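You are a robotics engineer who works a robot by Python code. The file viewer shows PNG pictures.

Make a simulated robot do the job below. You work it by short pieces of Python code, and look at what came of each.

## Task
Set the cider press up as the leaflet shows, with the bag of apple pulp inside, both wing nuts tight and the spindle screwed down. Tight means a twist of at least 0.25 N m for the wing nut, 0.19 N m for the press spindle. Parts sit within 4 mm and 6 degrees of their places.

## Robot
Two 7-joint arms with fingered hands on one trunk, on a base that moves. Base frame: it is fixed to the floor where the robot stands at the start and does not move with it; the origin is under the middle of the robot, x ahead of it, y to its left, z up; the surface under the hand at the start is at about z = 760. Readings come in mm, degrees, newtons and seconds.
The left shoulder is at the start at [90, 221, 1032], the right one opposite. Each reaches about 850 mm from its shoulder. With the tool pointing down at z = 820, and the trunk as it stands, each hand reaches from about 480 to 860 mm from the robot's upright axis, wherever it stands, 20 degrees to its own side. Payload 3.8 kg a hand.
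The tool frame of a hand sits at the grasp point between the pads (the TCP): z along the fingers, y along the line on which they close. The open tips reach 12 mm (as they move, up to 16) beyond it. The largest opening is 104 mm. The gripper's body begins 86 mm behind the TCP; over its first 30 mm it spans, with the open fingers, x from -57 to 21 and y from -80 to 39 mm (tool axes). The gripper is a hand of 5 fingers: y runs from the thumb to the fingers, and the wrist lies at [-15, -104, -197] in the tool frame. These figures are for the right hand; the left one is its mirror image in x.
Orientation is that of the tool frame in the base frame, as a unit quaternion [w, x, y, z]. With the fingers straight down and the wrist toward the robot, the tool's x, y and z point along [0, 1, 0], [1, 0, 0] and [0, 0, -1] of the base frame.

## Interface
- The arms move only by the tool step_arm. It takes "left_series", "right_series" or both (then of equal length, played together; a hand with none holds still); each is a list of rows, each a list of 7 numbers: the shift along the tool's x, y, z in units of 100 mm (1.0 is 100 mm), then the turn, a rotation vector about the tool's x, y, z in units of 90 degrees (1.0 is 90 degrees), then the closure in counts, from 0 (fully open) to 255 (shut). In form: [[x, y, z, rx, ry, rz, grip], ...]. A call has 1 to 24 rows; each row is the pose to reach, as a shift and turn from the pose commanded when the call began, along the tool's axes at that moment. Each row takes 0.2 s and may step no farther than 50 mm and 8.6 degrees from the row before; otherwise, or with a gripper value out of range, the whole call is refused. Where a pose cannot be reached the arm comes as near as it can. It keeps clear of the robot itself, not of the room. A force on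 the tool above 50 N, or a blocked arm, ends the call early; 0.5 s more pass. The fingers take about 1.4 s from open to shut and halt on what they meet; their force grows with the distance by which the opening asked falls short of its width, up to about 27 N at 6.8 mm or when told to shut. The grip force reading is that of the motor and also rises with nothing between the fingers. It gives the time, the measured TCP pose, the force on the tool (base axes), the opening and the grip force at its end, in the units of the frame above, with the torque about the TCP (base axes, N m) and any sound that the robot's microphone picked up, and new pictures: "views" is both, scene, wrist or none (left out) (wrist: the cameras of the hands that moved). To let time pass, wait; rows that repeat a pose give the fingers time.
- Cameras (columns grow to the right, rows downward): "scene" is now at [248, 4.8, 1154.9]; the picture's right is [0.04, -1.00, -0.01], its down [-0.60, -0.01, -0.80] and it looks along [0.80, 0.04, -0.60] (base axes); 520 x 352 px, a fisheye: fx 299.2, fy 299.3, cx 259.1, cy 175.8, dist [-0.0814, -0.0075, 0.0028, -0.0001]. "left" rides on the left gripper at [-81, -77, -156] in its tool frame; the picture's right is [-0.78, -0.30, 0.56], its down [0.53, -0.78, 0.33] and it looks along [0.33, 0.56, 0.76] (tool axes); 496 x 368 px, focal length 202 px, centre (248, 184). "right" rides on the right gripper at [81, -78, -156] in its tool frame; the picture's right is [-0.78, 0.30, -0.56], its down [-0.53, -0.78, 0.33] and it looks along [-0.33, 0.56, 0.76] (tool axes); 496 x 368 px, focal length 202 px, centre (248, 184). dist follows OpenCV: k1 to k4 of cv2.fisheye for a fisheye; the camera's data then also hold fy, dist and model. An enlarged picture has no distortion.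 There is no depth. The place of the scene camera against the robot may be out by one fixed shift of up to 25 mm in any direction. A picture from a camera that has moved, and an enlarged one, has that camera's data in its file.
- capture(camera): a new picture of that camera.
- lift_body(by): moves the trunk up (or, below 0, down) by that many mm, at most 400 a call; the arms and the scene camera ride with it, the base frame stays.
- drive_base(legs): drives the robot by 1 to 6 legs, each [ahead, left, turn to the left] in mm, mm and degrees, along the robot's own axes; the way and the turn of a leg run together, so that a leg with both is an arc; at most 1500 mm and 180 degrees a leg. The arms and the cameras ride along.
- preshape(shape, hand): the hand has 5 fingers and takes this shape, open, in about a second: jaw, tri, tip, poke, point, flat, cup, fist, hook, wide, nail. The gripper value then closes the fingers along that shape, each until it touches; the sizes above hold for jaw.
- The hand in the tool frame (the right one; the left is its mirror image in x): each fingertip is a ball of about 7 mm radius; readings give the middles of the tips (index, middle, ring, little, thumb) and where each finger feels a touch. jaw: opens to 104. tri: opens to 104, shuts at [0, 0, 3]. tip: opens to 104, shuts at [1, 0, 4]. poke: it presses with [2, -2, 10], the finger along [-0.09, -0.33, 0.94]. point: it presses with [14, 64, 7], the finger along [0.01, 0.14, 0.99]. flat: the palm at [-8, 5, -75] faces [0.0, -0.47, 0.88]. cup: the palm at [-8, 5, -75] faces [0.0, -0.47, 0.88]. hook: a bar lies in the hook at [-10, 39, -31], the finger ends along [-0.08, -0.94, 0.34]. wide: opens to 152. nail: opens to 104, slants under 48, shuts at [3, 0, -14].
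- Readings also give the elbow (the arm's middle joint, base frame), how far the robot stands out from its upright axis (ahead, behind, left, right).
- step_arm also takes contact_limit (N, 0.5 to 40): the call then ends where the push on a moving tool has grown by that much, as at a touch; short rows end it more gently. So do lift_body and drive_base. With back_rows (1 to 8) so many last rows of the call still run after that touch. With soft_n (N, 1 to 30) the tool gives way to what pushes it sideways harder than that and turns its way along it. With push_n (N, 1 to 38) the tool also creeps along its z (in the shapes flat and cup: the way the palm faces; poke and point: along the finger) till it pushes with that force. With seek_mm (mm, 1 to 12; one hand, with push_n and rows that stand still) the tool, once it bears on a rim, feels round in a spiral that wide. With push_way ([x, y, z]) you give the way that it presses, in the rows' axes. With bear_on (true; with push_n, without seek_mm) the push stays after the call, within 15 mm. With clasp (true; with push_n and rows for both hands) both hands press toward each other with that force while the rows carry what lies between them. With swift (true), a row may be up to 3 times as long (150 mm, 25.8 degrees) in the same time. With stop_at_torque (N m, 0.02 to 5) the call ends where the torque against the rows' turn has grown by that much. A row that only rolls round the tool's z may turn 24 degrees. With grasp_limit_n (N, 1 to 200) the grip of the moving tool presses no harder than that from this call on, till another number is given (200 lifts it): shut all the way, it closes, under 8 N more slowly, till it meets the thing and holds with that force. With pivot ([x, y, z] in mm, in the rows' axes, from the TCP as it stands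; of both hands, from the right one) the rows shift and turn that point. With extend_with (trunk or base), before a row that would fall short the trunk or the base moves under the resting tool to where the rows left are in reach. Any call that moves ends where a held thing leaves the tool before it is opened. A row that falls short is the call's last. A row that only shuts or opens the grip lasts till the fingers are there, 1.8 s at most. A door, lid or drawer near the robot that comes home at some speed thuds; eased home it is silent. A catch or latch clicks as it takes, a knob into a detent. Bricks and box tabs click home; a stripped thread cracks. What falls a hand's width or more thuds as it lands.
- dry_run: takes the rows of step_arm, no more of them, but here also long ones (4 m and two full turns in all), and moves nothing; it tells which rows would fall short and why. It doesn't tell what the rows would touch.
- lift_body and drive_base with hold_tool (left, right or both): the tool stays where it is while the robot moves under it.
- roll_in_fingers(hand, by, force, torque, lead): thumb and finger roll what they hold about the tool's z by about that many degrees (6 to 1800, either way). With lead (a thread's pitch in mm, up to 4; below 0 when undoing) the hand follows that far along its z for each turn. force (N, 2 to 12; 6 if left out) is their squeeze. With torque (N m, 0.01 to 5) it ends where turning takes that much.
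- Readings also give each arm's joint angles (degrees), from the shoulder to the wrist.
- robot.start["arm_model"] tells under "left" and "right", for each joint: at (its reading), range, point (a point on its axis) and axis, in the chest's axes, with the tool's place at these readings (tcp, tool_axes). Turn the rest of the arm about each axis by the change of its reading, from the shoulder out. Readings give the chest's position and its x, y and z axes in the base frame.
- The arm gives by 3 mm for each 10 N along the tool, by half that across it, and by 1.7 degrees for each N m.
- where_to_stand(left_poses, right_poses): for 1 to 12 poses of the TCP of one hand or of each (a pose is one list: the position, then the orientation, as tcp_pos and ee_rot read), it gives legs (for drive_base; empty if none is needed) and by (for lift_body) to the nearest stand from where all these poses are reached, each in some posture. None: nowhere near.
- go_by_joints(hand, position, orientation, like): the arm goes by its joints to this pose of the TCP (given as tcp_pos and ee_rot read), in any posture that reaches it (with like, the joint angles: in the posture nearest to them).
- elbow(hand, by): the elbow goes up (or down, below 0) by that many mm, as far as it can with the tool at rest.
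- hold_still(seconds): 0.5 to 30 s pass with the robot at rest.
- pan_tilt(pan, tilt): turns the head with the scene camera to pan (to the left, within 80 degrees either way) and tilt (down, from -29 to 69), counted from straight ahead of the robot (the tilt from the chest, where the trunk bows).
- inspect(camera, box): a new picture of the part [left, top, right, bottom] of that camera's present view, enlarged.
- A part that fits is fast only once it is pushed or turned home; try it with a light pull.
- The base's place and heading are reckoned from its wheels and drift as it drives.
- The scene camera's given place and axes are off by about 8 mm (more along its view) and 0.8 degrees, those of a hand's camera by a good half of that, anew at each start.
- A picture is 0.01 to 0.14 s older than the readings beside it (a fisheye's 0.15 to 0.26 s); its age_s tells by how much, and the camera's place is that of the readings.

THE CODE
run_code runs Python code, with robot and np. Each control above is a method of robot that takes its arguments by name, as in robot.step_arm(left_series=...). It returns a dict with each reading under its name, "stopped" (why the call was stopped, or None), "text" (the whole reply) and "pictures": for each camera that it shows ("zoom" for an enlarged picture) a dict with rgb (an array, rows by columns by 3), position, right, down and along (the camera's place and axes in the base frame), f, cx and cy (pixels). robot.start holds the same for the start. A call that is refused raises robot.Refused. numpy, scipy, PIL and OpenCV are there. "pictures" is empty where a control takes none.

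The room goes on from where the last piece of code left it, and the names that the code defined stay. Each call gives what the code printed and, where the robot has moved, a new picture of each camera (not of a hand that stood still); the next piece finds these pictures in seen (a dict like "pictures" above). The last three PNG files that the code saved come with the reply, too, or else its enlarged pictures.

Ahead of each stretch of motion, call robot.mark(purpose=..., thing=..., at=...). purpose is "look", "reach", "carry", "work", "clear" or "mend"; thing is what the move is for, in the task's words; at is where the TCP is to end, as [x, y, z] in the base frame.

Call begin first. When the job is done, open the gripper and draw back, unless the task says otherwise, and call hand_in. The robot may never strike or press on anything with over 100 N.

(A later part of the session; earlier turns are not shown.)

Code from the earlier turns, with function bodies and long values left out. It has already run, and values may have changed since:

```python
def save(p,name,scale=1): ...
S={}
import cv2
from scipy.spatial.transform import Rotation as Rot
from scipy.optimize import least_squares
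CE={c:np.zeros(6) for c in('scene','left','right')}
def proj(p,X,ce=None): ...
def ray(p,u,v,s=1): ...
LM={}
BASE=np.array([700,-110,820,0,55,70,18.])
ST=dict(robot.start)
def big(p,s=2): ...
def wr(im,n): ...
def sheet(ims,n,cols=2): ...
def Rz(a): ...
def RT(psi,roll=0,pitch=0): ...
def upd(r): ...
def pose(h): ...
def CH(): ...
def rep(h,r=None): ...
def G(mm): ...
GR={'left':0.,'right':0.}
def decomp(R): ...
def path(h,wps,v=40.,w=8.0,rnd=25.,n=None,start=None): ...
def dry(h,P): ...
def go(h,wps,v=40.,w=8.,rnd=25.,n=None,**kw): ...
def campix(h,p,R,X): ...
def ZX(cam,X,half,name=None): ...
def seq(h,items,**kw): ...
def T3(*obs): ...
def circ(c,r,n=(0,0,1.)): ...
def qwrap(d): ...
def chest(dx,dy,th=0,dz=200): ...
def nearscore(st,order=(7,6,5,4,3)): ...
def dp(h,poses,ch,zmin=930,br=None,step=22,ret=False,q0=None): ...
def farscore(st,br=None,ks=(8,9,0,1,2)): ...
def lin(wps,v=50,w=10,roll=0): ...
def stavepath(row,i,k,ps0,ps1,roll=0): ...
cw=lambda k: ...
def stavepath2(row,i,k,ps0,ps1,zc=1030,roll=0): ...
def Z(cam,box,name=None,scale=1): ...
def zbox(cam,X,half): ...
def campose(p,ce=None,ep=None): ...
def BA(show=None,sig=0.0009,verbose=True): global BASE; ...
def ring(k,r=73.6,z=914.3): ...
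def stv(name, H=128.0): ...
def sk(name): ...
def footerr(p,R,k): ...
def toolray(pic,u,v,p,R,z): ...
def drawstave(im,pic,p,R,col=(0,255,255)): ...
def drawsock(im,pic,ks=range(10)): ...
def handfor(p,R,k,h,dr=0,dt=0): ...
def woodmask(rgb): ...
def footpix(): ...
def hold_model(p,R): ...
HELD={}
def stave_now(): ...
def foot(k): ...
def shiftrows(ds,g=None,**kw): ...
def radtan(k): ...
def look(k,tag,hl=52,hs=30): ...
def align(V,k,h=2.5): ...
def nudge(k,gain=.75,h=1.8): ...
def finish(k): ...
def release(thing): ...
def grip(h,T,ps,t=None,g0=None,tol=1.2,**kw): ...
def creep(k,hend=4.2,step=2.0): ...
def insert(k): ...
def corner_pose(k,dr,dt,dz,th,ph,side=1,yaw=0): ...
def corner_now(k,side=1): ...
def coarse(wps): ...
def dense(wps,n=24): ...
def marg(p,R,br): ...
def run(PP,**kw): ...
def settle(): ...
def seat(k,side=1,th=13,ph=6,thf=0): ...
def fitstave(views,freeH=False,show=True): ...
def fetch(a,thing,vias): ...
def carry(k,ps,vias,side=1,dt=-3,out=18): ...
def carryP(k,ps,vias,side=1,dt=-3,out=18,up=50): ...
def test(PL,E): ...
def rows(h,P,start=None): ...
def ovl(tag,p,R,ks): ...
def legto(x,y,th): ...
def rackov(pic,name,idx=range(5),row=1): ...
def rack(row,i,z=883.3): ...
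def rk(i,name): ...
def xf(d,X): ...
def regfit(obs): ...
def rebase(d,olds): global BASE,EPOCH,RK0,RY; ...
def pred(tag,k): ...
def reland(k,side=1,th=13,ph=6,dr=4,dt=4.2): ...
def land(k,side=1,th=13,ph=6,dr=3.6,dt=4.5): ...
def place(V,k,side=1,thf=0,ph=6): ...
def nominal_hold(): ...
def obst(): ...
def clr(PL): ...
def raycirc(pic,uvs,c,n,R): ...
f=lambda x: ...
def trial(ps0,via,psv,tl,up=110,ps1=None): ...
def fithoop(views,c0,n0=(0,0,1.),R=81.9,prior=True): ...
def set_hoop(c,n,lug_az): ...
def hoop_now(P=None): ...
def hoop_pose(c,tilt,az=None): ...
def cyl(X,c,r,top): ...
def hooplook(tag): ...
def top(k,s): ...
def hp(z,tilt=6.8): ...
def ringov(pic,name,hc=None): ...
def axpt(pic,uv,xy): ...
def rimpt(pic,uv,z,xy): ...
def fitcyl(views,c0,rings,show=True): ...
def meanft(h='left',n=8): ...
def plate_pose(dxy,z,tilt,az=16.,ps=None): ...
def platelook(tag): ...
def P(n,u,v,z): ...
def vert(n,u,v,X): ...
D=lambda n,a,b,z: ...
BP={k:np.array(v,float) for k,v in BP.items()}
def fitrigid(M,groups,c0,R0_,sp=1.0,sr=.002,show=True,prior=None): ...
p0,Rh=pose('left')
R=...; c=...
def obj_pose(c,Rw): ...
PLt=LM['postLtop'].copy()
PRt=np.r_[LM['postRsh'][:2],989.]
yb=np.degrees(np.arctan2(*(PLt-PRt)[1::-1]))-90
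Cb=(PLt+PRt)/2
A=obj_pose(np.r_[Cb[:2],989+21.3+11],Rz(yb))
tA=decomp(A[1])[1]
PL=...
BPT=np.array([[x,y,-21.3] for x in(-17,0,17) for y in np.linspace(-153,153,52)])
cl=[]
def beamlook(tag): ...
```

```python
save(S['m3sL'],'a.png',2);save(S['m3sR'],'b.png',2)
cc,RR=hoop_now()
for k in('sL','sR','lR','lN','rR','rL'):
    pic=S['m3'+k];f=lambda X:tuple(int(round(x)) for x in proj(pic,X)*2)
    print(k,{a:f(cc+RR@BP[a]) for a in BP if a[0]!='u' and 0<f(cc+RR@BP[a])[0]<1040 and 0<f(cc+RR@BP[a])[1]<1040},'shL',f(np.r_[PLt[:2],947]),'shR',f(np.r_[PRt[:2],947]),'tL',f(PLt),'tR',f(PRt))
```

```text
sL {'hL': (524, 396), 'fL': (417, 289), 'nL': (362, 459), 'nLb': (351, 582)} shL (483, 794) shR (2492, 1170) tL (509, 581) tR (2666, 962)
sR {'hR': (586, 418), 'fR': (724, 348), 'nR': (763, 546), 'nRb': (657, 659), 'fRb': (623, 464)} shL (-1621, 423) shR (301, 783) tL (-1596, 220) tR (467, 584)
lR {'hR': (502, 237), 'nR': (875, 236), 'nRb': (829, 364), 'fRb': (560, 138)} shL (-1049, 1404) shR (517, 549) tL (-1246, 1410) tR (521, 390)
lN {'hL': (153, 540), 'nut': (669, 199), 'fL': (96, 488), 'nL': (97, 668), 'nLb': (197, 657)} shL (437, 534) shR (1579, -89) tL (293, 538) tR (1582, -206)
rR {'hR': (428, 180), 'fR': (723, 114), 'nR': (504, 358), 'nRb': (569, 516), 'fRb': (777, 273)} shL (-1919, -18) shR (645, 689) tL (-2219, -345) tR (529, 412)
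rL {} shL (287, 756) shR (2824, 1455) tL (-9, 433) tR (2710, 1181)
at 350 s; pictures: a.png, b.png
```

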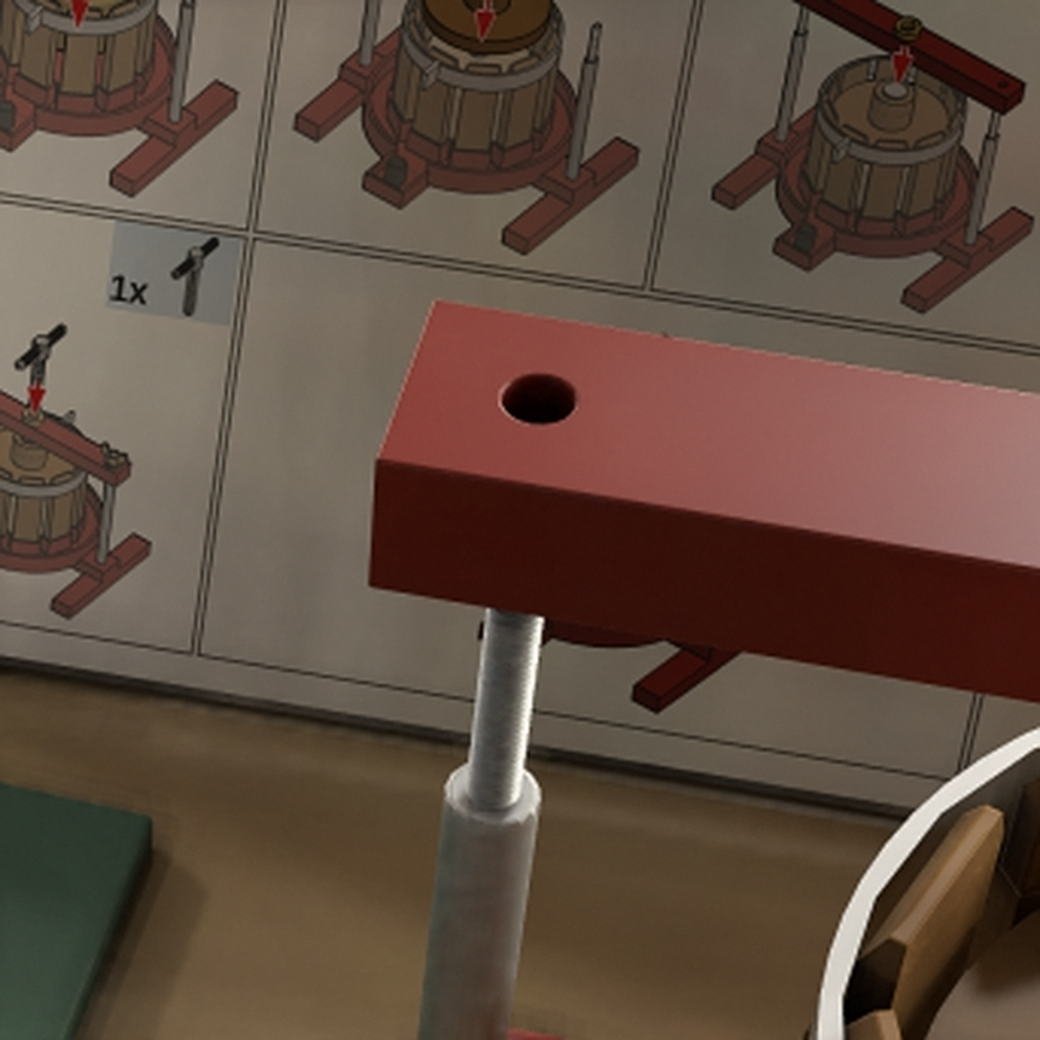

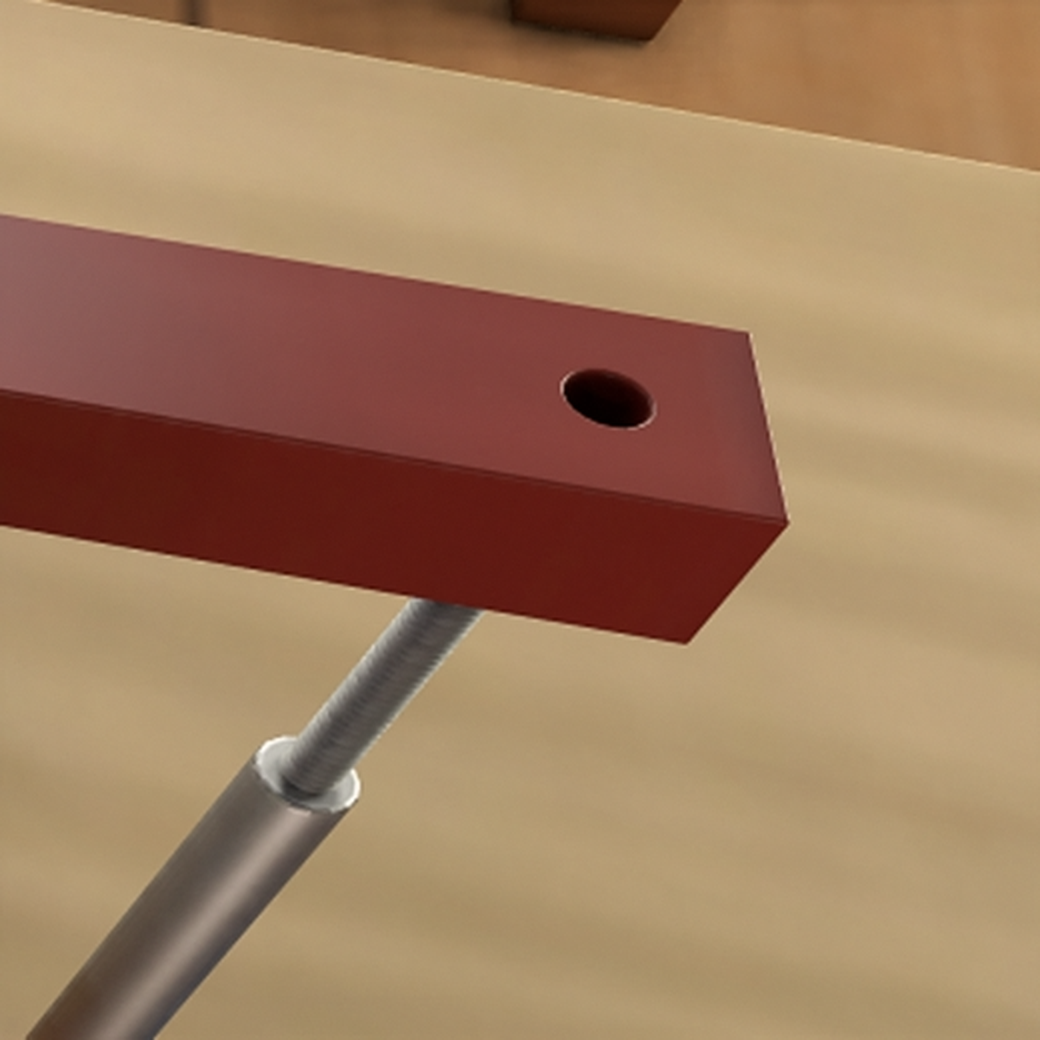

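```python
def fitbeam(groups):
    n=len(groups);c0,R0_=hoop_now();L0=np.r_[PLt[:2],947.];Rr0=np.r_[PRt[:2],947.]
    def un(x): return c0+x[:3],Rot.from_rotvec(x[3:6]).as_matrix()@R0_,L0+[x[6],x[7],x[10]],Rr0+[x[8],x[9],x[10]]
    def f(x):
        c,R,L,Rr=un(x);r=[x[6:11]/1.,[(np.linalg.norm(L-Rr)-270)/.15]];W={'shL':L,'shR':Rr,'tL':L+[0,0,42],'tR':Rr+[0,0,42]}
        for j,g in enumerate(groups):
            d=x[11+6*j:17+6*j];k_=2.5 if g[0][0]['cam']=='right' else 1;r+=[d[:3]/k_,d[3:]/.002/k_]
            for pic,a in g:
                X=np.array([W[k] if k in W else c+R@BP[k] for k in a]);uv=np.array(list(a.values()),float)/2
                sg=max(.9,pic['f']*.0005);e=(proj(pic,X,CE[pic['cam']]+d)-uv)/sg;e=e/(1+(e**2).sum(1,keepdims=True)/6)**.25;r.append(e.ravel())
        return np.concatenate(r)
    o=least_squares(f,np.zeros(11+6*n),x_scale=np.r_[1,1,1,.01,.01,.01,1,1,1,1,1,np.tile([1,1,1,.002,.002,.002],n)]);c,R,L,Rr=un(o.x)
    print('c',c,'rpy',Rot.from_matrix(R).as_euler('xyz',degrees=True),'posts',L,Rr,'rms %.2f max %.1f'%(np.sqrt(np.mean(o.fun**2)),np.abs(o.fun).max()),[o.x[11+6*j:14+6*j].round(1) for j in range(n)])
    print('under-hole minus post tip: L',c+R@BP['uL']-L-[0,0,42],'R',c+R@BP['uR']-Rr-[0,0,42])
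    return c,R,L,Rr
GB=[[(S['m3sL'],{'hL':(538,398),'fL':(435,301),'nL':(376,460),'nLb':(369,586),'shL':(492,793)}),(S['m3sR'],{'hR':(608,399),'fR':(749,332),'nR':(789,521),'nRb':(686,644),'shR':(307,775)})],
    [(S['m3lR'],{'hR':(521,216),'nR':(905,212),'nRb':(867,349),'shR':(525,549)}),(S['m3lN'],{'nut':(674,185),'nLb':(226,632),'shL':(442,537)})],
    [(S['m3rR'],{'hR':(426,155),'fR':(724,95),'nR':(499,325),'nRb':(566,495),'fRb':(784,262),'shR':(654,681)})]]
c,R,L,Rr=fitbeam(GB);_=fitbeam(GB[:2])
```

```text
c [ 761.8  -163.82 1017.87] rpy [-1.37  1.92 -3.38] posts [763.43 -29.8  946.98] [ 753.27 -299.6   946.98] rms 0.52 max 1.3 [array([-0.4,  0.3, -0.4]), array([-0.5, -0.2,  0.6]), array([-0.2,  0.6,  0. ])]
under-hole minus post tip: L [5.48 0.25 4.38] R [-0.06  0.58 10.84]
c [ 761.8  -163.87 1017.83] rpy [-1.34  1.84 -3.38] posts [763.46 -29.77 947.  ] [ 753.14 -299.55  947.  ] rms 0.49 max 1.3 [array([-0.4,  0.3, -0.4]), array([-0.5, -0.2,  0.6])]
under-hole minus post tip: L [5.5  0.18 4.39] R [ 0.09  0.49 10.7 ]
at 350 s; pictures: none, as the robot has not moved
```

```python
hold_model(c,R);PLt[:2]=L[:2];PRt[:2]=Rr[:2];Cb=(PLt+PRt)/2;yb=np.degrees(np.arctan2(*(PLt-PRt)[1::-1]))-90
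def beam_pose(dz,roll=0,dx=0,dy=0,dyaw=0):
    Rw=Rz(yb+dyaw)@Rot.from_euler('x',roll,degrees=True).as_matrix()
    return obj_pose(np.r_[Cb[:2]+[dx,dy],989+dz]+Rw@[0,0,21.3],Rw)
p0,Rh=pose('left');B=beam_pose(2.8,0)
PL=[(p0+(B[0]-p0)*[f,f,g_],Rh@Rot.from_rotvec(f*Rot.from_matrix(Rh.T@B[1]).as_rotvec()).as_matrix(),255.,B[3]) for f,g_ in((.5,.15),(1,.5),(1,1))]
r=run({'left':PL});settle();cc,RR=hoop_now();print('pred L',cc+RR@BP['uL']-PLt,'R',cc+RR@BP['uR']-PRt)
def beamlook(tag):
    cc,RR=hoop_now()
    S[tag+'sL']=ZX('scene',cc+RR@[0,135,-25],24);S[tag+'sR']=ZX('scene',cc+RR@[0,-135,-25],24)
    S[tag+'lR']=ZX('left',cc+RR@[0,-135,-25],62);S[tag+'lN']=ZX('left',cc+RR@[0,55,-12],85)
    ims={}
    for k in('sL','sR','lR','lN'):
        pic=S[tag+k];im=big(pic);f=lambda X:tuple(int(round(x)) for x in proj(pic,X)*2)
        D={a:f(cc+RR@BP[a]) for a in BP if a[0]!='u'};D['shL']=f(np.r_[PLt[:2],947]);D['shR']=f(np.r_[PRt[:2],947]);D={a:v for a,v in D.items() if 0<v[0]<im.shape[1] and 0<v[1]<im.shape[0]};print(k,D)
        for v in D.values(): cv2.circle(im,v,3,(0,255,255),1)
        ims[k]=im
    wr(ims['sL'],'a.png');wr(ims['sR'],'b.png');sheet([ims['lR'],ims['lN']],'c.png',cols=1)
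beamlook('m4')
```

```text
left t 351.2 p [ 757.3 -165.5 1008.3] psi -1.8 tilt [-1.45  0.51] F [0.0, 0.2, -5.6] T [0.0, 0.01, -0.01] open 21.9 gf 27.2 q [62.6, 26.1, -71.0, 107.6, 27.2, -98.5, 80.6] stop: None
    left_touch: [[-7.8, 15.8, 3.1], [8.4, 16.5, 4.3], -, -, [-0.2, -18.4, 2.7]] | left joints allow a turn about the tool's z of: [230.0, -100.0] | stops so far: 1
pred L [-1.59 -0.43  3.96] R [-0.71 -0.47  3.76]
sL {'hL': (520, 394), 'fL': (412, 288), 'nL': (359, 459), 'nLb': (349, 580), 'shL': (475, 741)}
sR {'hR': (567, 409), 'fR': (704, 338), 'nR': (744, 536), 'nRb': (640, 648), 'fRb': (604, 453), 'shR': (284, 737)}
lR {'hR': (489, 228), 'nR': (878, 221), 'nRb': (841, 359), 'fRb': (564, 130), 'shR': (498, 543)}
lN {'hL': (161, 529), 'nut': (656, 201), 'fL': (110, 478), 'nL': (105, 652), 'nLb': (203, 646), 'shL': (416, 528)}
at 352 s; pictures: scene, left, a.png, b.png, c.png
```

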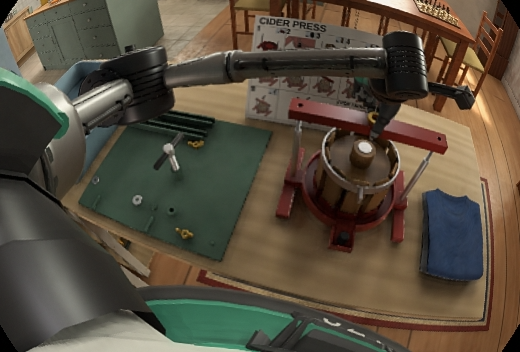

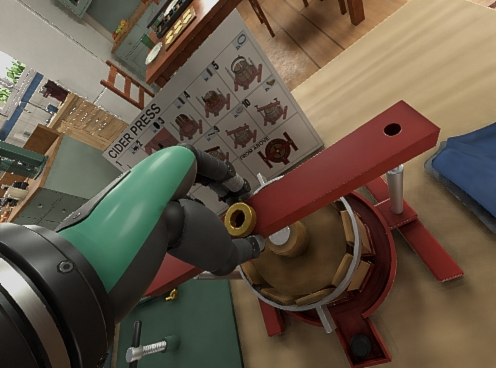

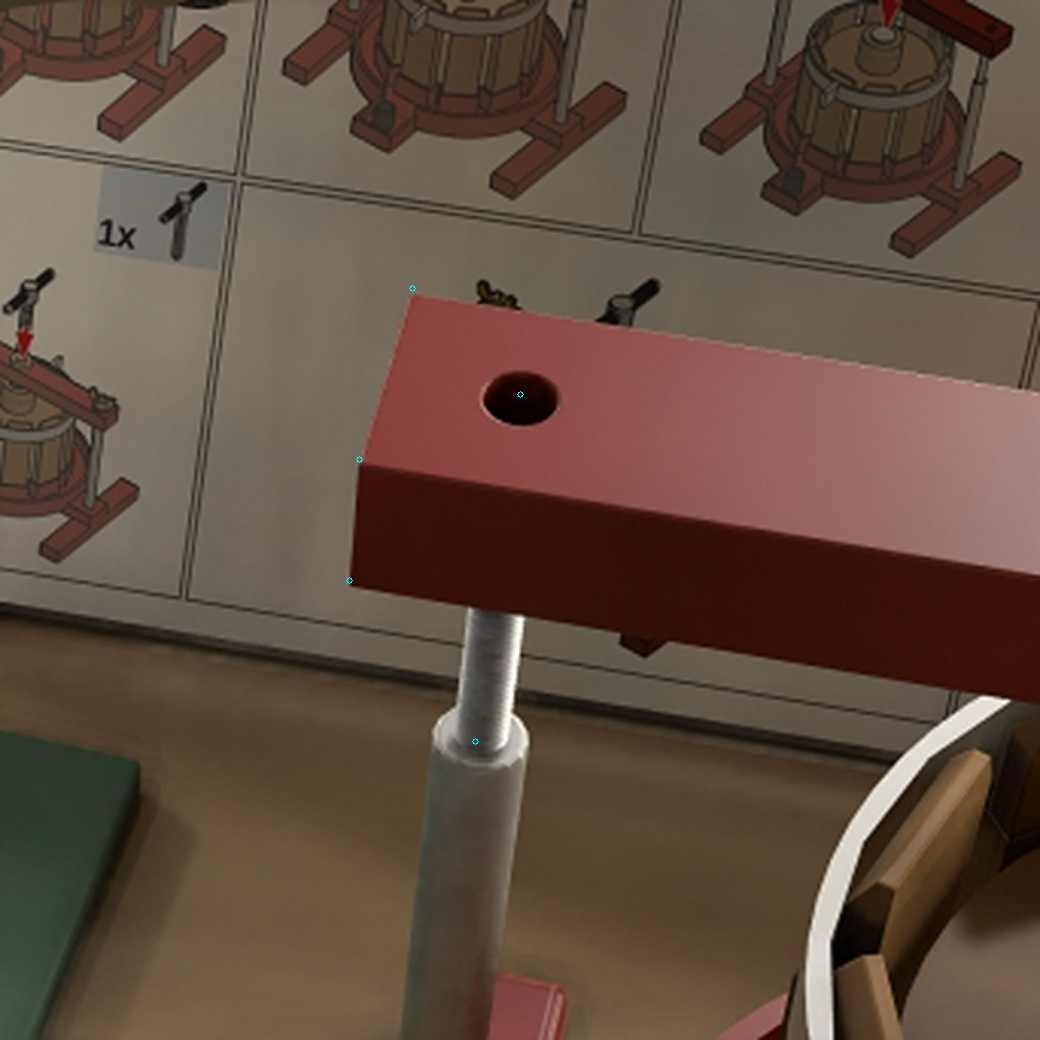

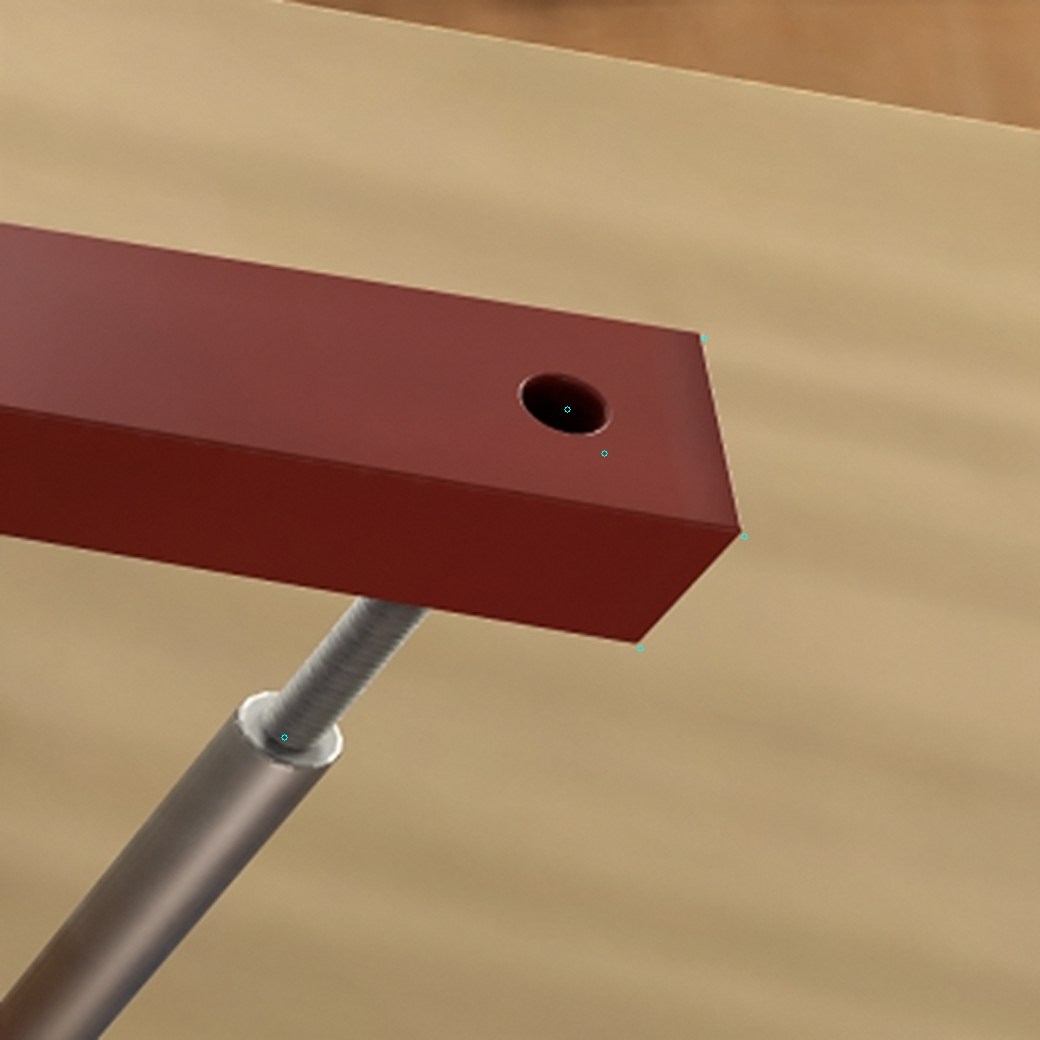

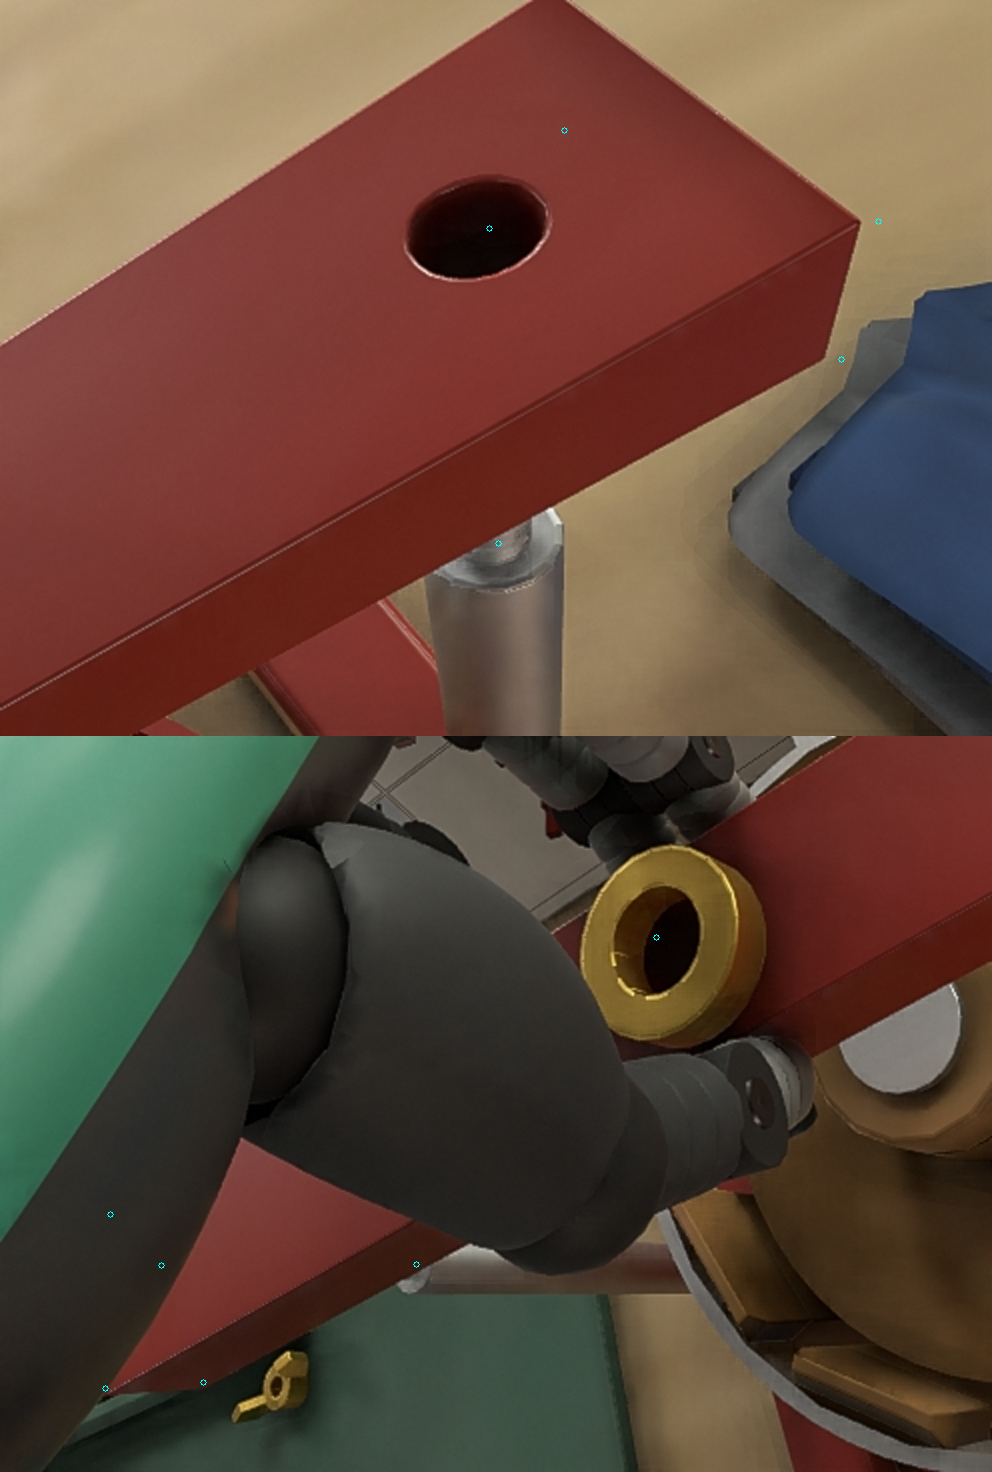

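```python
GB=[[(S['m4sL'],{'hL':(520,398),'fL':(413,294),'nL':(360,462),'nLb':(351,585),'shL':(480,738)}),(S['m4sR'],{'hR':(565,404),'fR':(700,333),'nR':(742,529),'nRb':(637,643),'shR':(289,730)})],
    [(S['m4lR'],{'hR':(478,228),'nR':(860,221),'nRb':(825,358),'shR':(495,546)}),(S['m4lN'],{'nut':(656,205),'nLb':(200,654),'nL':(106,658),'shL':(419,531)})]]
c,R,L,Rr=fitbeam(GB)
```

```text
c [ 757.31 -164.89 1013.34] rpy [ 0.09  0.18 -1.55] posts [763.44 -29.8  946.94] [ 753.48 -299.55  946.94] rms 0.55 max 1.6 [array([-0.2,  0.1, -0.3]), array([ 0.2, -0.1,  0.1])]
under-hole minus post tip: L [-2.54 -0.11  3.31] R [ 0.11 -0.26  2.89]
at 352 s; pictures: none, as the robot has not moved
```

```python
hold_model(c,R);PLt[:2]=L[:2];PRt[:2]=Rr[:2];Cb=(PLt+PRt)/2;yb=np.degrees(np.arctan2(*(PLt-PRt)[1::-1]))-90
PL=[beam_pose(z,dx=.3,dyaw=-.05) for z in(2.4,1.2,0,-1.5,-3.5,-6,-9,-13,-18,-23,-28,-33,-37,-40,-42.5,-45,-47)]
r=run({'left':PL},contact_limit=3);cc,RR=hoop_now();print('pred L',cc+RR@BP['uL']-PLt,'R',cc+RR@BP['uR']-PRt);beamlook('m5')
```

```text
left t 355.4 p [ 760.1 -166.6  963.2] psi -2.3 tilt [-1.29  0.51] F [-0.3, 0.4, -5.6] T [-0.03, 0.03, -0.05] open 21.9 gf 26.4 q [60.0, 26.3, -74.4, 104.8, 24.2, -93.2, 82.0] stop: stopped in row 16 (left hand): the force on the tool changed by as much as was asked; the commanded pose now lies on the row's line, as far along as the tool got
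    left_touch: [[-7.7, 15.5, 4.1], [7.7, 16.1, 3.4], -, -, [0.2, -17.8, 3.1]] | left joints allow a turn about the tool's z of: [220.0, -100.0] | stops so far: 1 | stopped in row 16 (left hand): the force on the tool changed by as much as was asked; the commanded pose now lies on the row's line, as far along as the tool got
pred L [  1.26  -1.04 -41.89] R [  1.63  -1.12 -42.68]
sL {'hL': (532, 402), 'fL': (432, 299), 'nL': (382, 464), 'nLb': (373, 570), 'shL': (510, 513)}
sR {'hR': (577, 412), 'fR': (710, 341), 'nR': (742, 540), 'nRb': (649, 640), 'fRb': (621, 445), 'shR': (486, 520)}
lR {'hR': (485, 226), 'nR': (863, 218), 'nRb': (829, 353), 'fRb': (558, 130), 'shR': (493, 361)}
lN {'hL': (168, 529), 'nut': (661, 198), 'fL': (115, 479), 'nL': (112, 651), 'nLb': (208, 646), 'shL': (255, 539)}
at 355 s; pictures: scene, left, a.png, b.png, c.png
```

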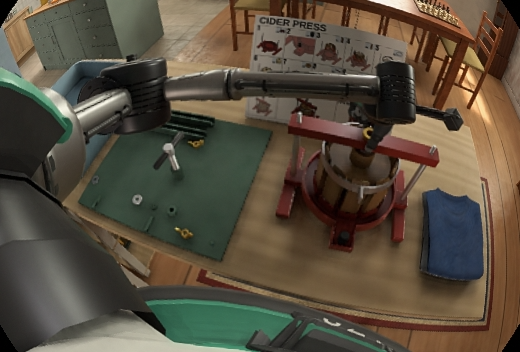

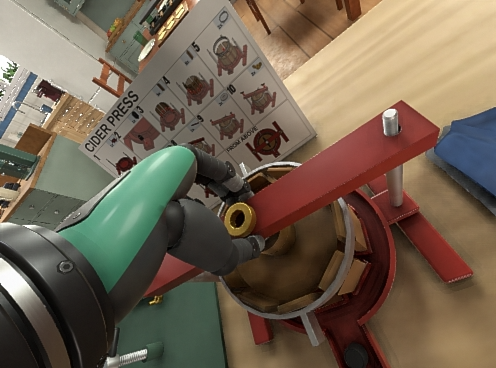

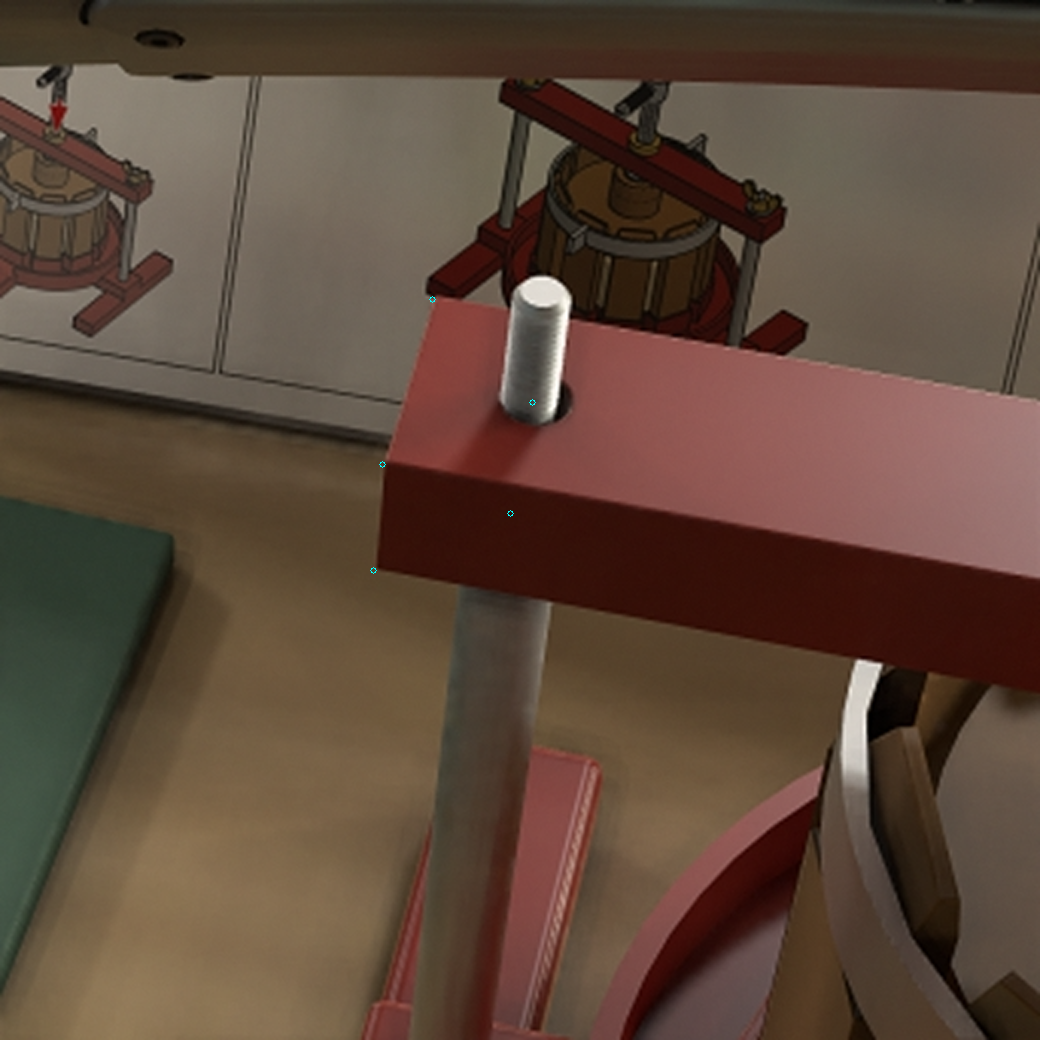

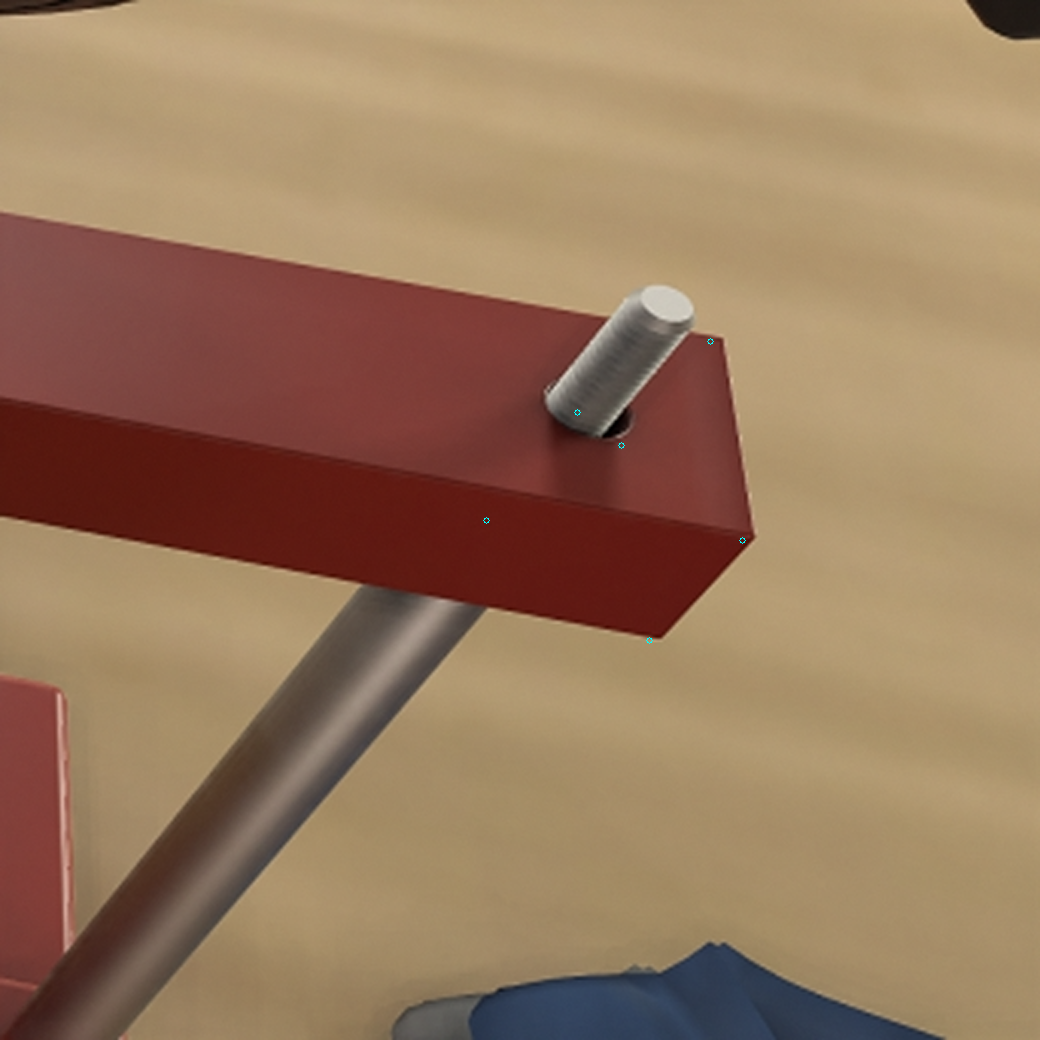

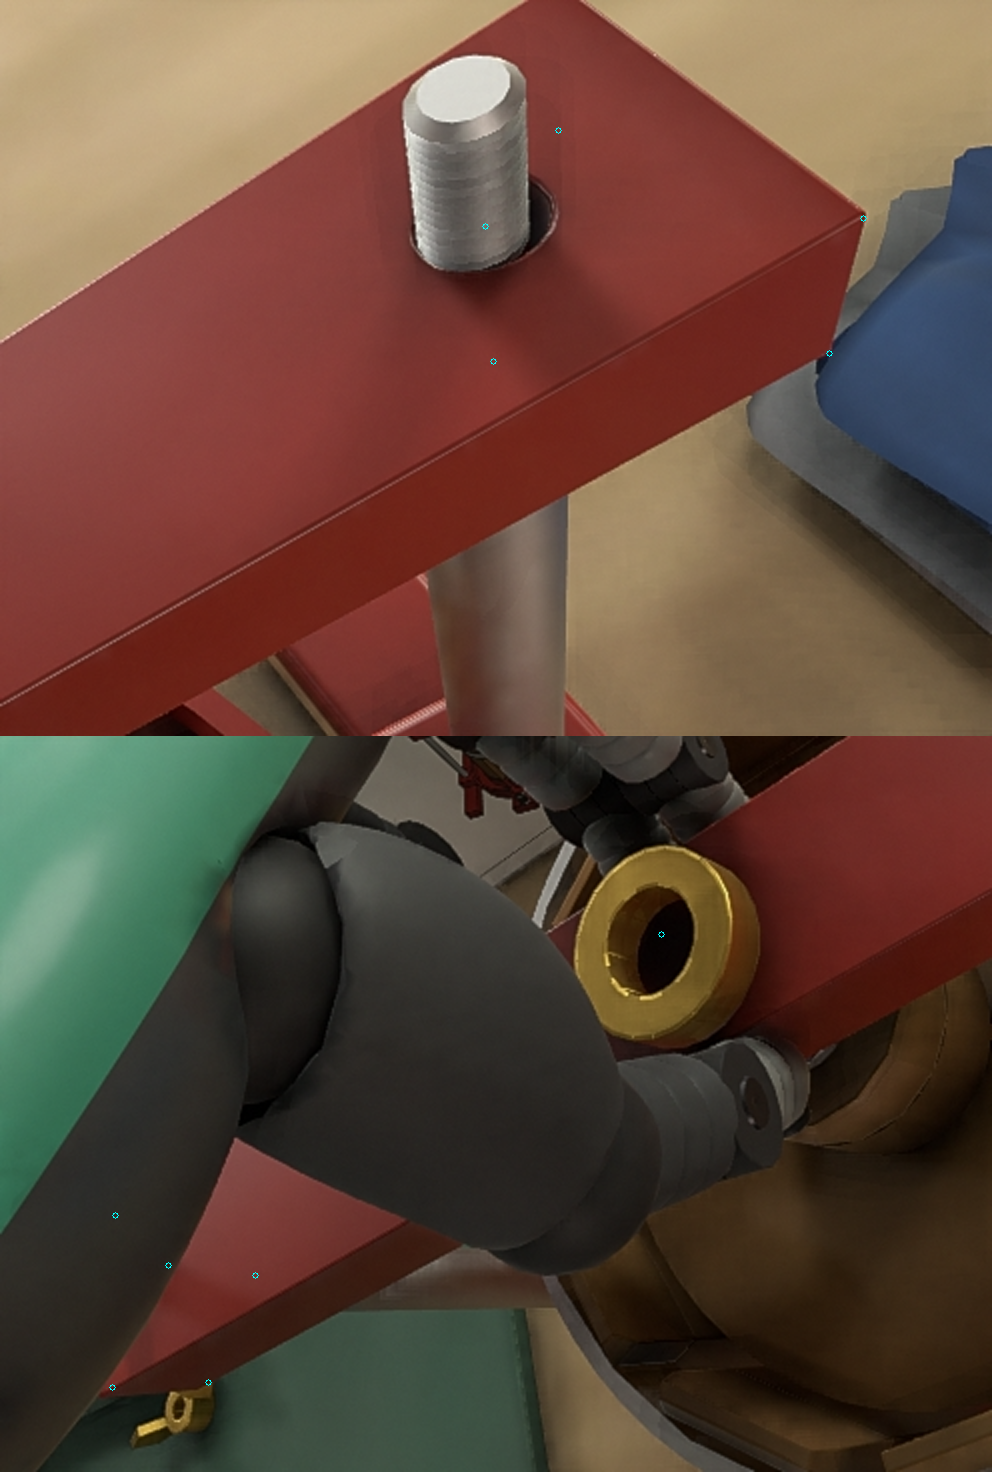

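```python
T3(('m5sL',542,293),('m3lN',293+5,538));X=T3(('m5sR',667,304),('m5lR',464,88))
print(axpt(S['m5sL'],(542,293),PLt[:2]),axpt(S['m5sR'],(667,304),PRt[:2]),axpt(S['m5lR'],(464,88),PRt[:2]))
S['w0B']=ZX('scene',np.array([650,490,770.]),14);S['w0A']=ZX('scene',np.array([623,321,779.]),14);S['n0A']=ZX('scene',np.array([573,170,780.]),14);S['n0B']=ZX('scene',np.array([818,234,780.]),14)
sheet([S[k]['rgb'] for k in('w0B','w0A','n0A','n0B')],'a.png',cols=2);print(S['w0B']['rgb'].shape)
```

```text
[763.57 -30.62 989.12] [0.53 0.53]
[ 754.26 -299.62  989.71] [0.42 0.42]
(np.float64(989.8980951636288), np.float64(0.6623447600039728)) (np.float64(990.291458993604), np.float64(0.05101615032070358)) (np.float64(990.6212337710666), np.float64(0.788263238854826))
(520, 520, 3)
at 355 s; pictures: a.png
```

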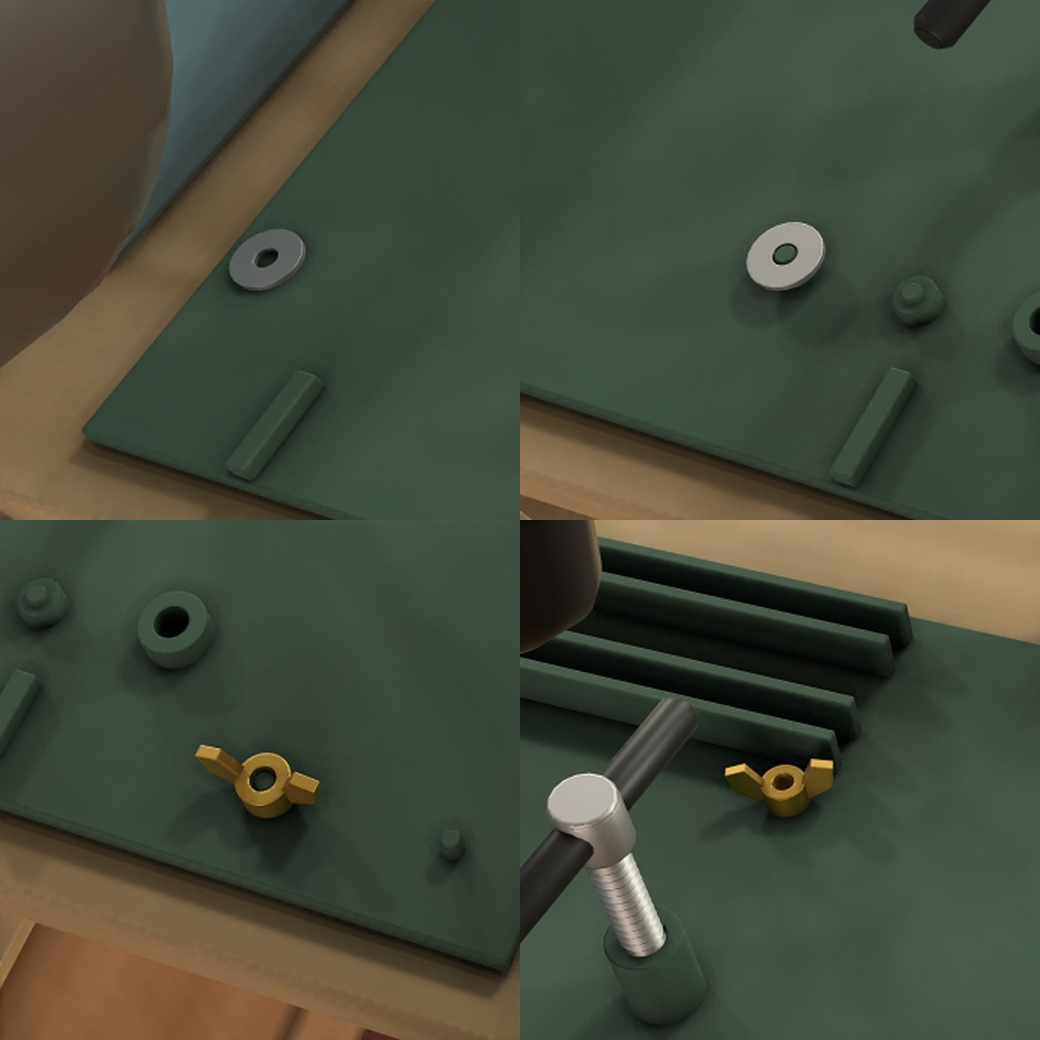

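```python
S['tub']=ZX('scene',np.array([760,560,820.]),50,'a.png')
def plane2(n,a,b):
    o,d1=ray(S[n],*a,2);_,d2=ray(S[n],*b,2);nn=np.cross(d1,d2);return nn/np.linalg.norm(nn),o
def line2(A,B,xs):
    return [np.r_[x,np.linalg.solve([A[0][1:],B[0][1:]],[A[0]@A[1]-A[0][0]*x,B[0]@B[1]-B[0][0]*x])].round(1) for x in xs]
print('rim',line2(plane2('Br',(0,722),(385,342)),plane2('h4l',(316,280),(525,0)),[650,800,950]))
print('foot',[P('hp',*uv,760).round() for uv in[(0,643),(300,305),(575,0)]],'mat edge',[P('w0B',*uv,767.5).round(1) for uv in[(166,862),(860,4)]])
wB=P('w0B',534,517,770);wA=P('w0A',530,509,779.5);print(wB,wA)
print('nutB',P('n0B',528,522,779.5),P('n0B',440,504,789),P('n0B',604,488,789),'nutA',P('n0A',526,515,779.5),P('n0A',418,462,789),P('n0A',610,524,789))
print('rail',P('n0B',630,428,787),P('n0B',0,280,787),P('n0B',644,497,767.5))
```

```text
rim [array([650. , 552.8, 844.1]), array([800. , 532.1, 845.7]), array([950. , 511.3, 847.3])]
foot [array([693., 549., 760.]), array([836., 534., 760.]), array([992., 516., 760.])] mat edge [array([571.1, 515. , 767.5]), array([777.7, 500.3, 767.5])]
[649.37 490.81 770.  ] [622.79 321.27 779.5 ]
nutB [817.62 231.77 779.5 ] [811.03 245.55 789.  ] [821.73 215.49 789.  ] nutA [573.42 170.44 779.5 ] [574.76 187.01 789.  ] [571.66 153.15 789.  ]
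rail [839.26 216.68 787.  ] [850.28 357.37 787.  ] [838.09 216.96 767.5 ]
at 355 s; pictures: a.png
```

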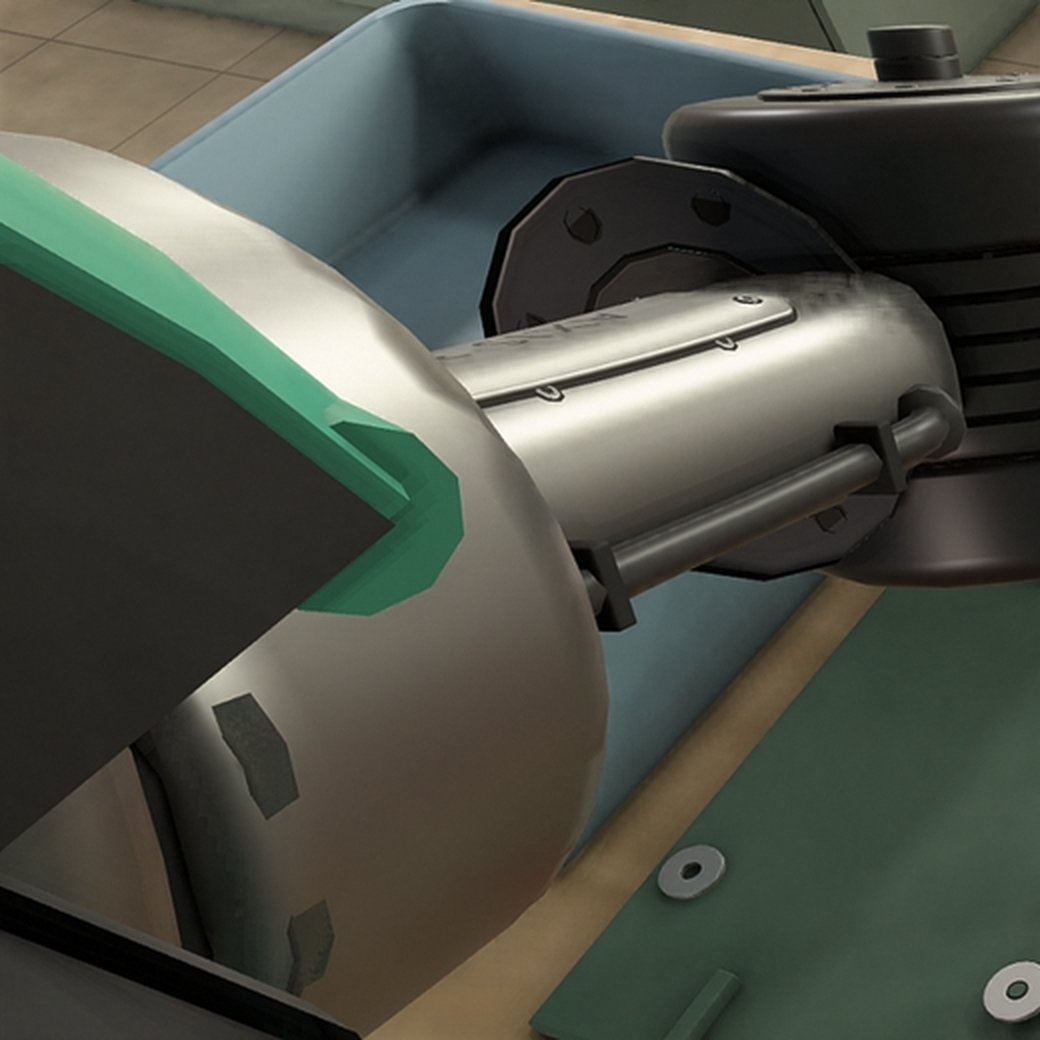

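```python
PLt=np.array([763.5,-30.1,990.]);PRt=np.array([753.8,-299.7,990.])
robot.mark(purpose='clear',thing='red beam',at=[float(BASE[0]),float(BASE[1]),1020.])
r=shiftrows([[0,0,0]],g=G(50))
p0,Rh=pose('left');ps,t=decomp(Rh);wA=np.array([622.8,321.2,779.5])
PL=path('left',[(p0+[0,3,52],None,(0,0)),(np.array([742,30,1024.]),-6,(0,0)),(np.array([680,260,935.]),-10,(0,0)),(wA+[4,-4,85],-10,(0,0)),(wA+[0,0,48],-10,(0,0))],v=42,rnd=24)
t_=test(PL,(wA,RT(-10),G(47),-10));print(len(PL),t_)
if 'every row' in t_:
    robot.mark(purpose='reach',thing='washer',at=[float(x) for x in wA])
    r=run({'left':PL});r=upd(robot.preshape(shape='nail',hand='left'));GR['left']=0.;rep('left',r);print(ST['left_fingertips'],ST['left_elbow'])
    S['w1A']=ZX('left',wA,45,'a.png');S['w1s']=ZX('scene',np.r_[BASE[:2],930],78);ringov(S['w1s'],'b.png')
```

```text
left t 357.2 p [ 760.3 -166.9  963.5] psi -2.3 tilt [-1.29  0.51] F [-0.1, -0.5, -0.1] T [0.03, 0.04, -0.01] open 50.0 gf 0.0 q [60.0, 26.2, -74.4, 104.6, 24.1, -93.2, 81.9] stop: None
    left_mean force: [-0.33, 0.15, -0.4] | right_mean force: [-0.26, -0.05, -0.1] | left joints allow a turn about the tool's z of: [220.0, -100.0] | stops so far: 1
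17 every row is in reach
left t 361.1 p [624.2 321.2 829.9] psi -10.4 tilt [-0.59 -0.19] F [0.5, 0.0, 0.0] T [0.01, -0.05, -0.01] open 50.0 gf 0.1 q [75.0, 112.9, -129.4, 117.9, -9.6, -12.2, 89.0] stop: None
    left joints allow a turn about the tool's z of: [290.0, -120.0] | stops so far: 1
left t 362.1 p [624.  321.3 830.3] psi -10.3 tilt [-0.59 -0.19] F [0.0, -0.1, -0.2] T [0.06, 0.0, -0.02] open 92.0 gf 0.0 q [74.8, 113.0, -129.3, 118.0, -9.4, -12.3, 88.9] stop: None
    stops so far: 1
[[-0.7, 57.6, 1.7], [9.2, -3.7, -41.0], [24.9, -6.9, -55.1], [35.8, -8.3, -62.0], [-0.1, -59.7, 1.9]] [337.8, 430.4, 1288.7]
at 363 s; pictures: scene, left, a.png, b.png
```

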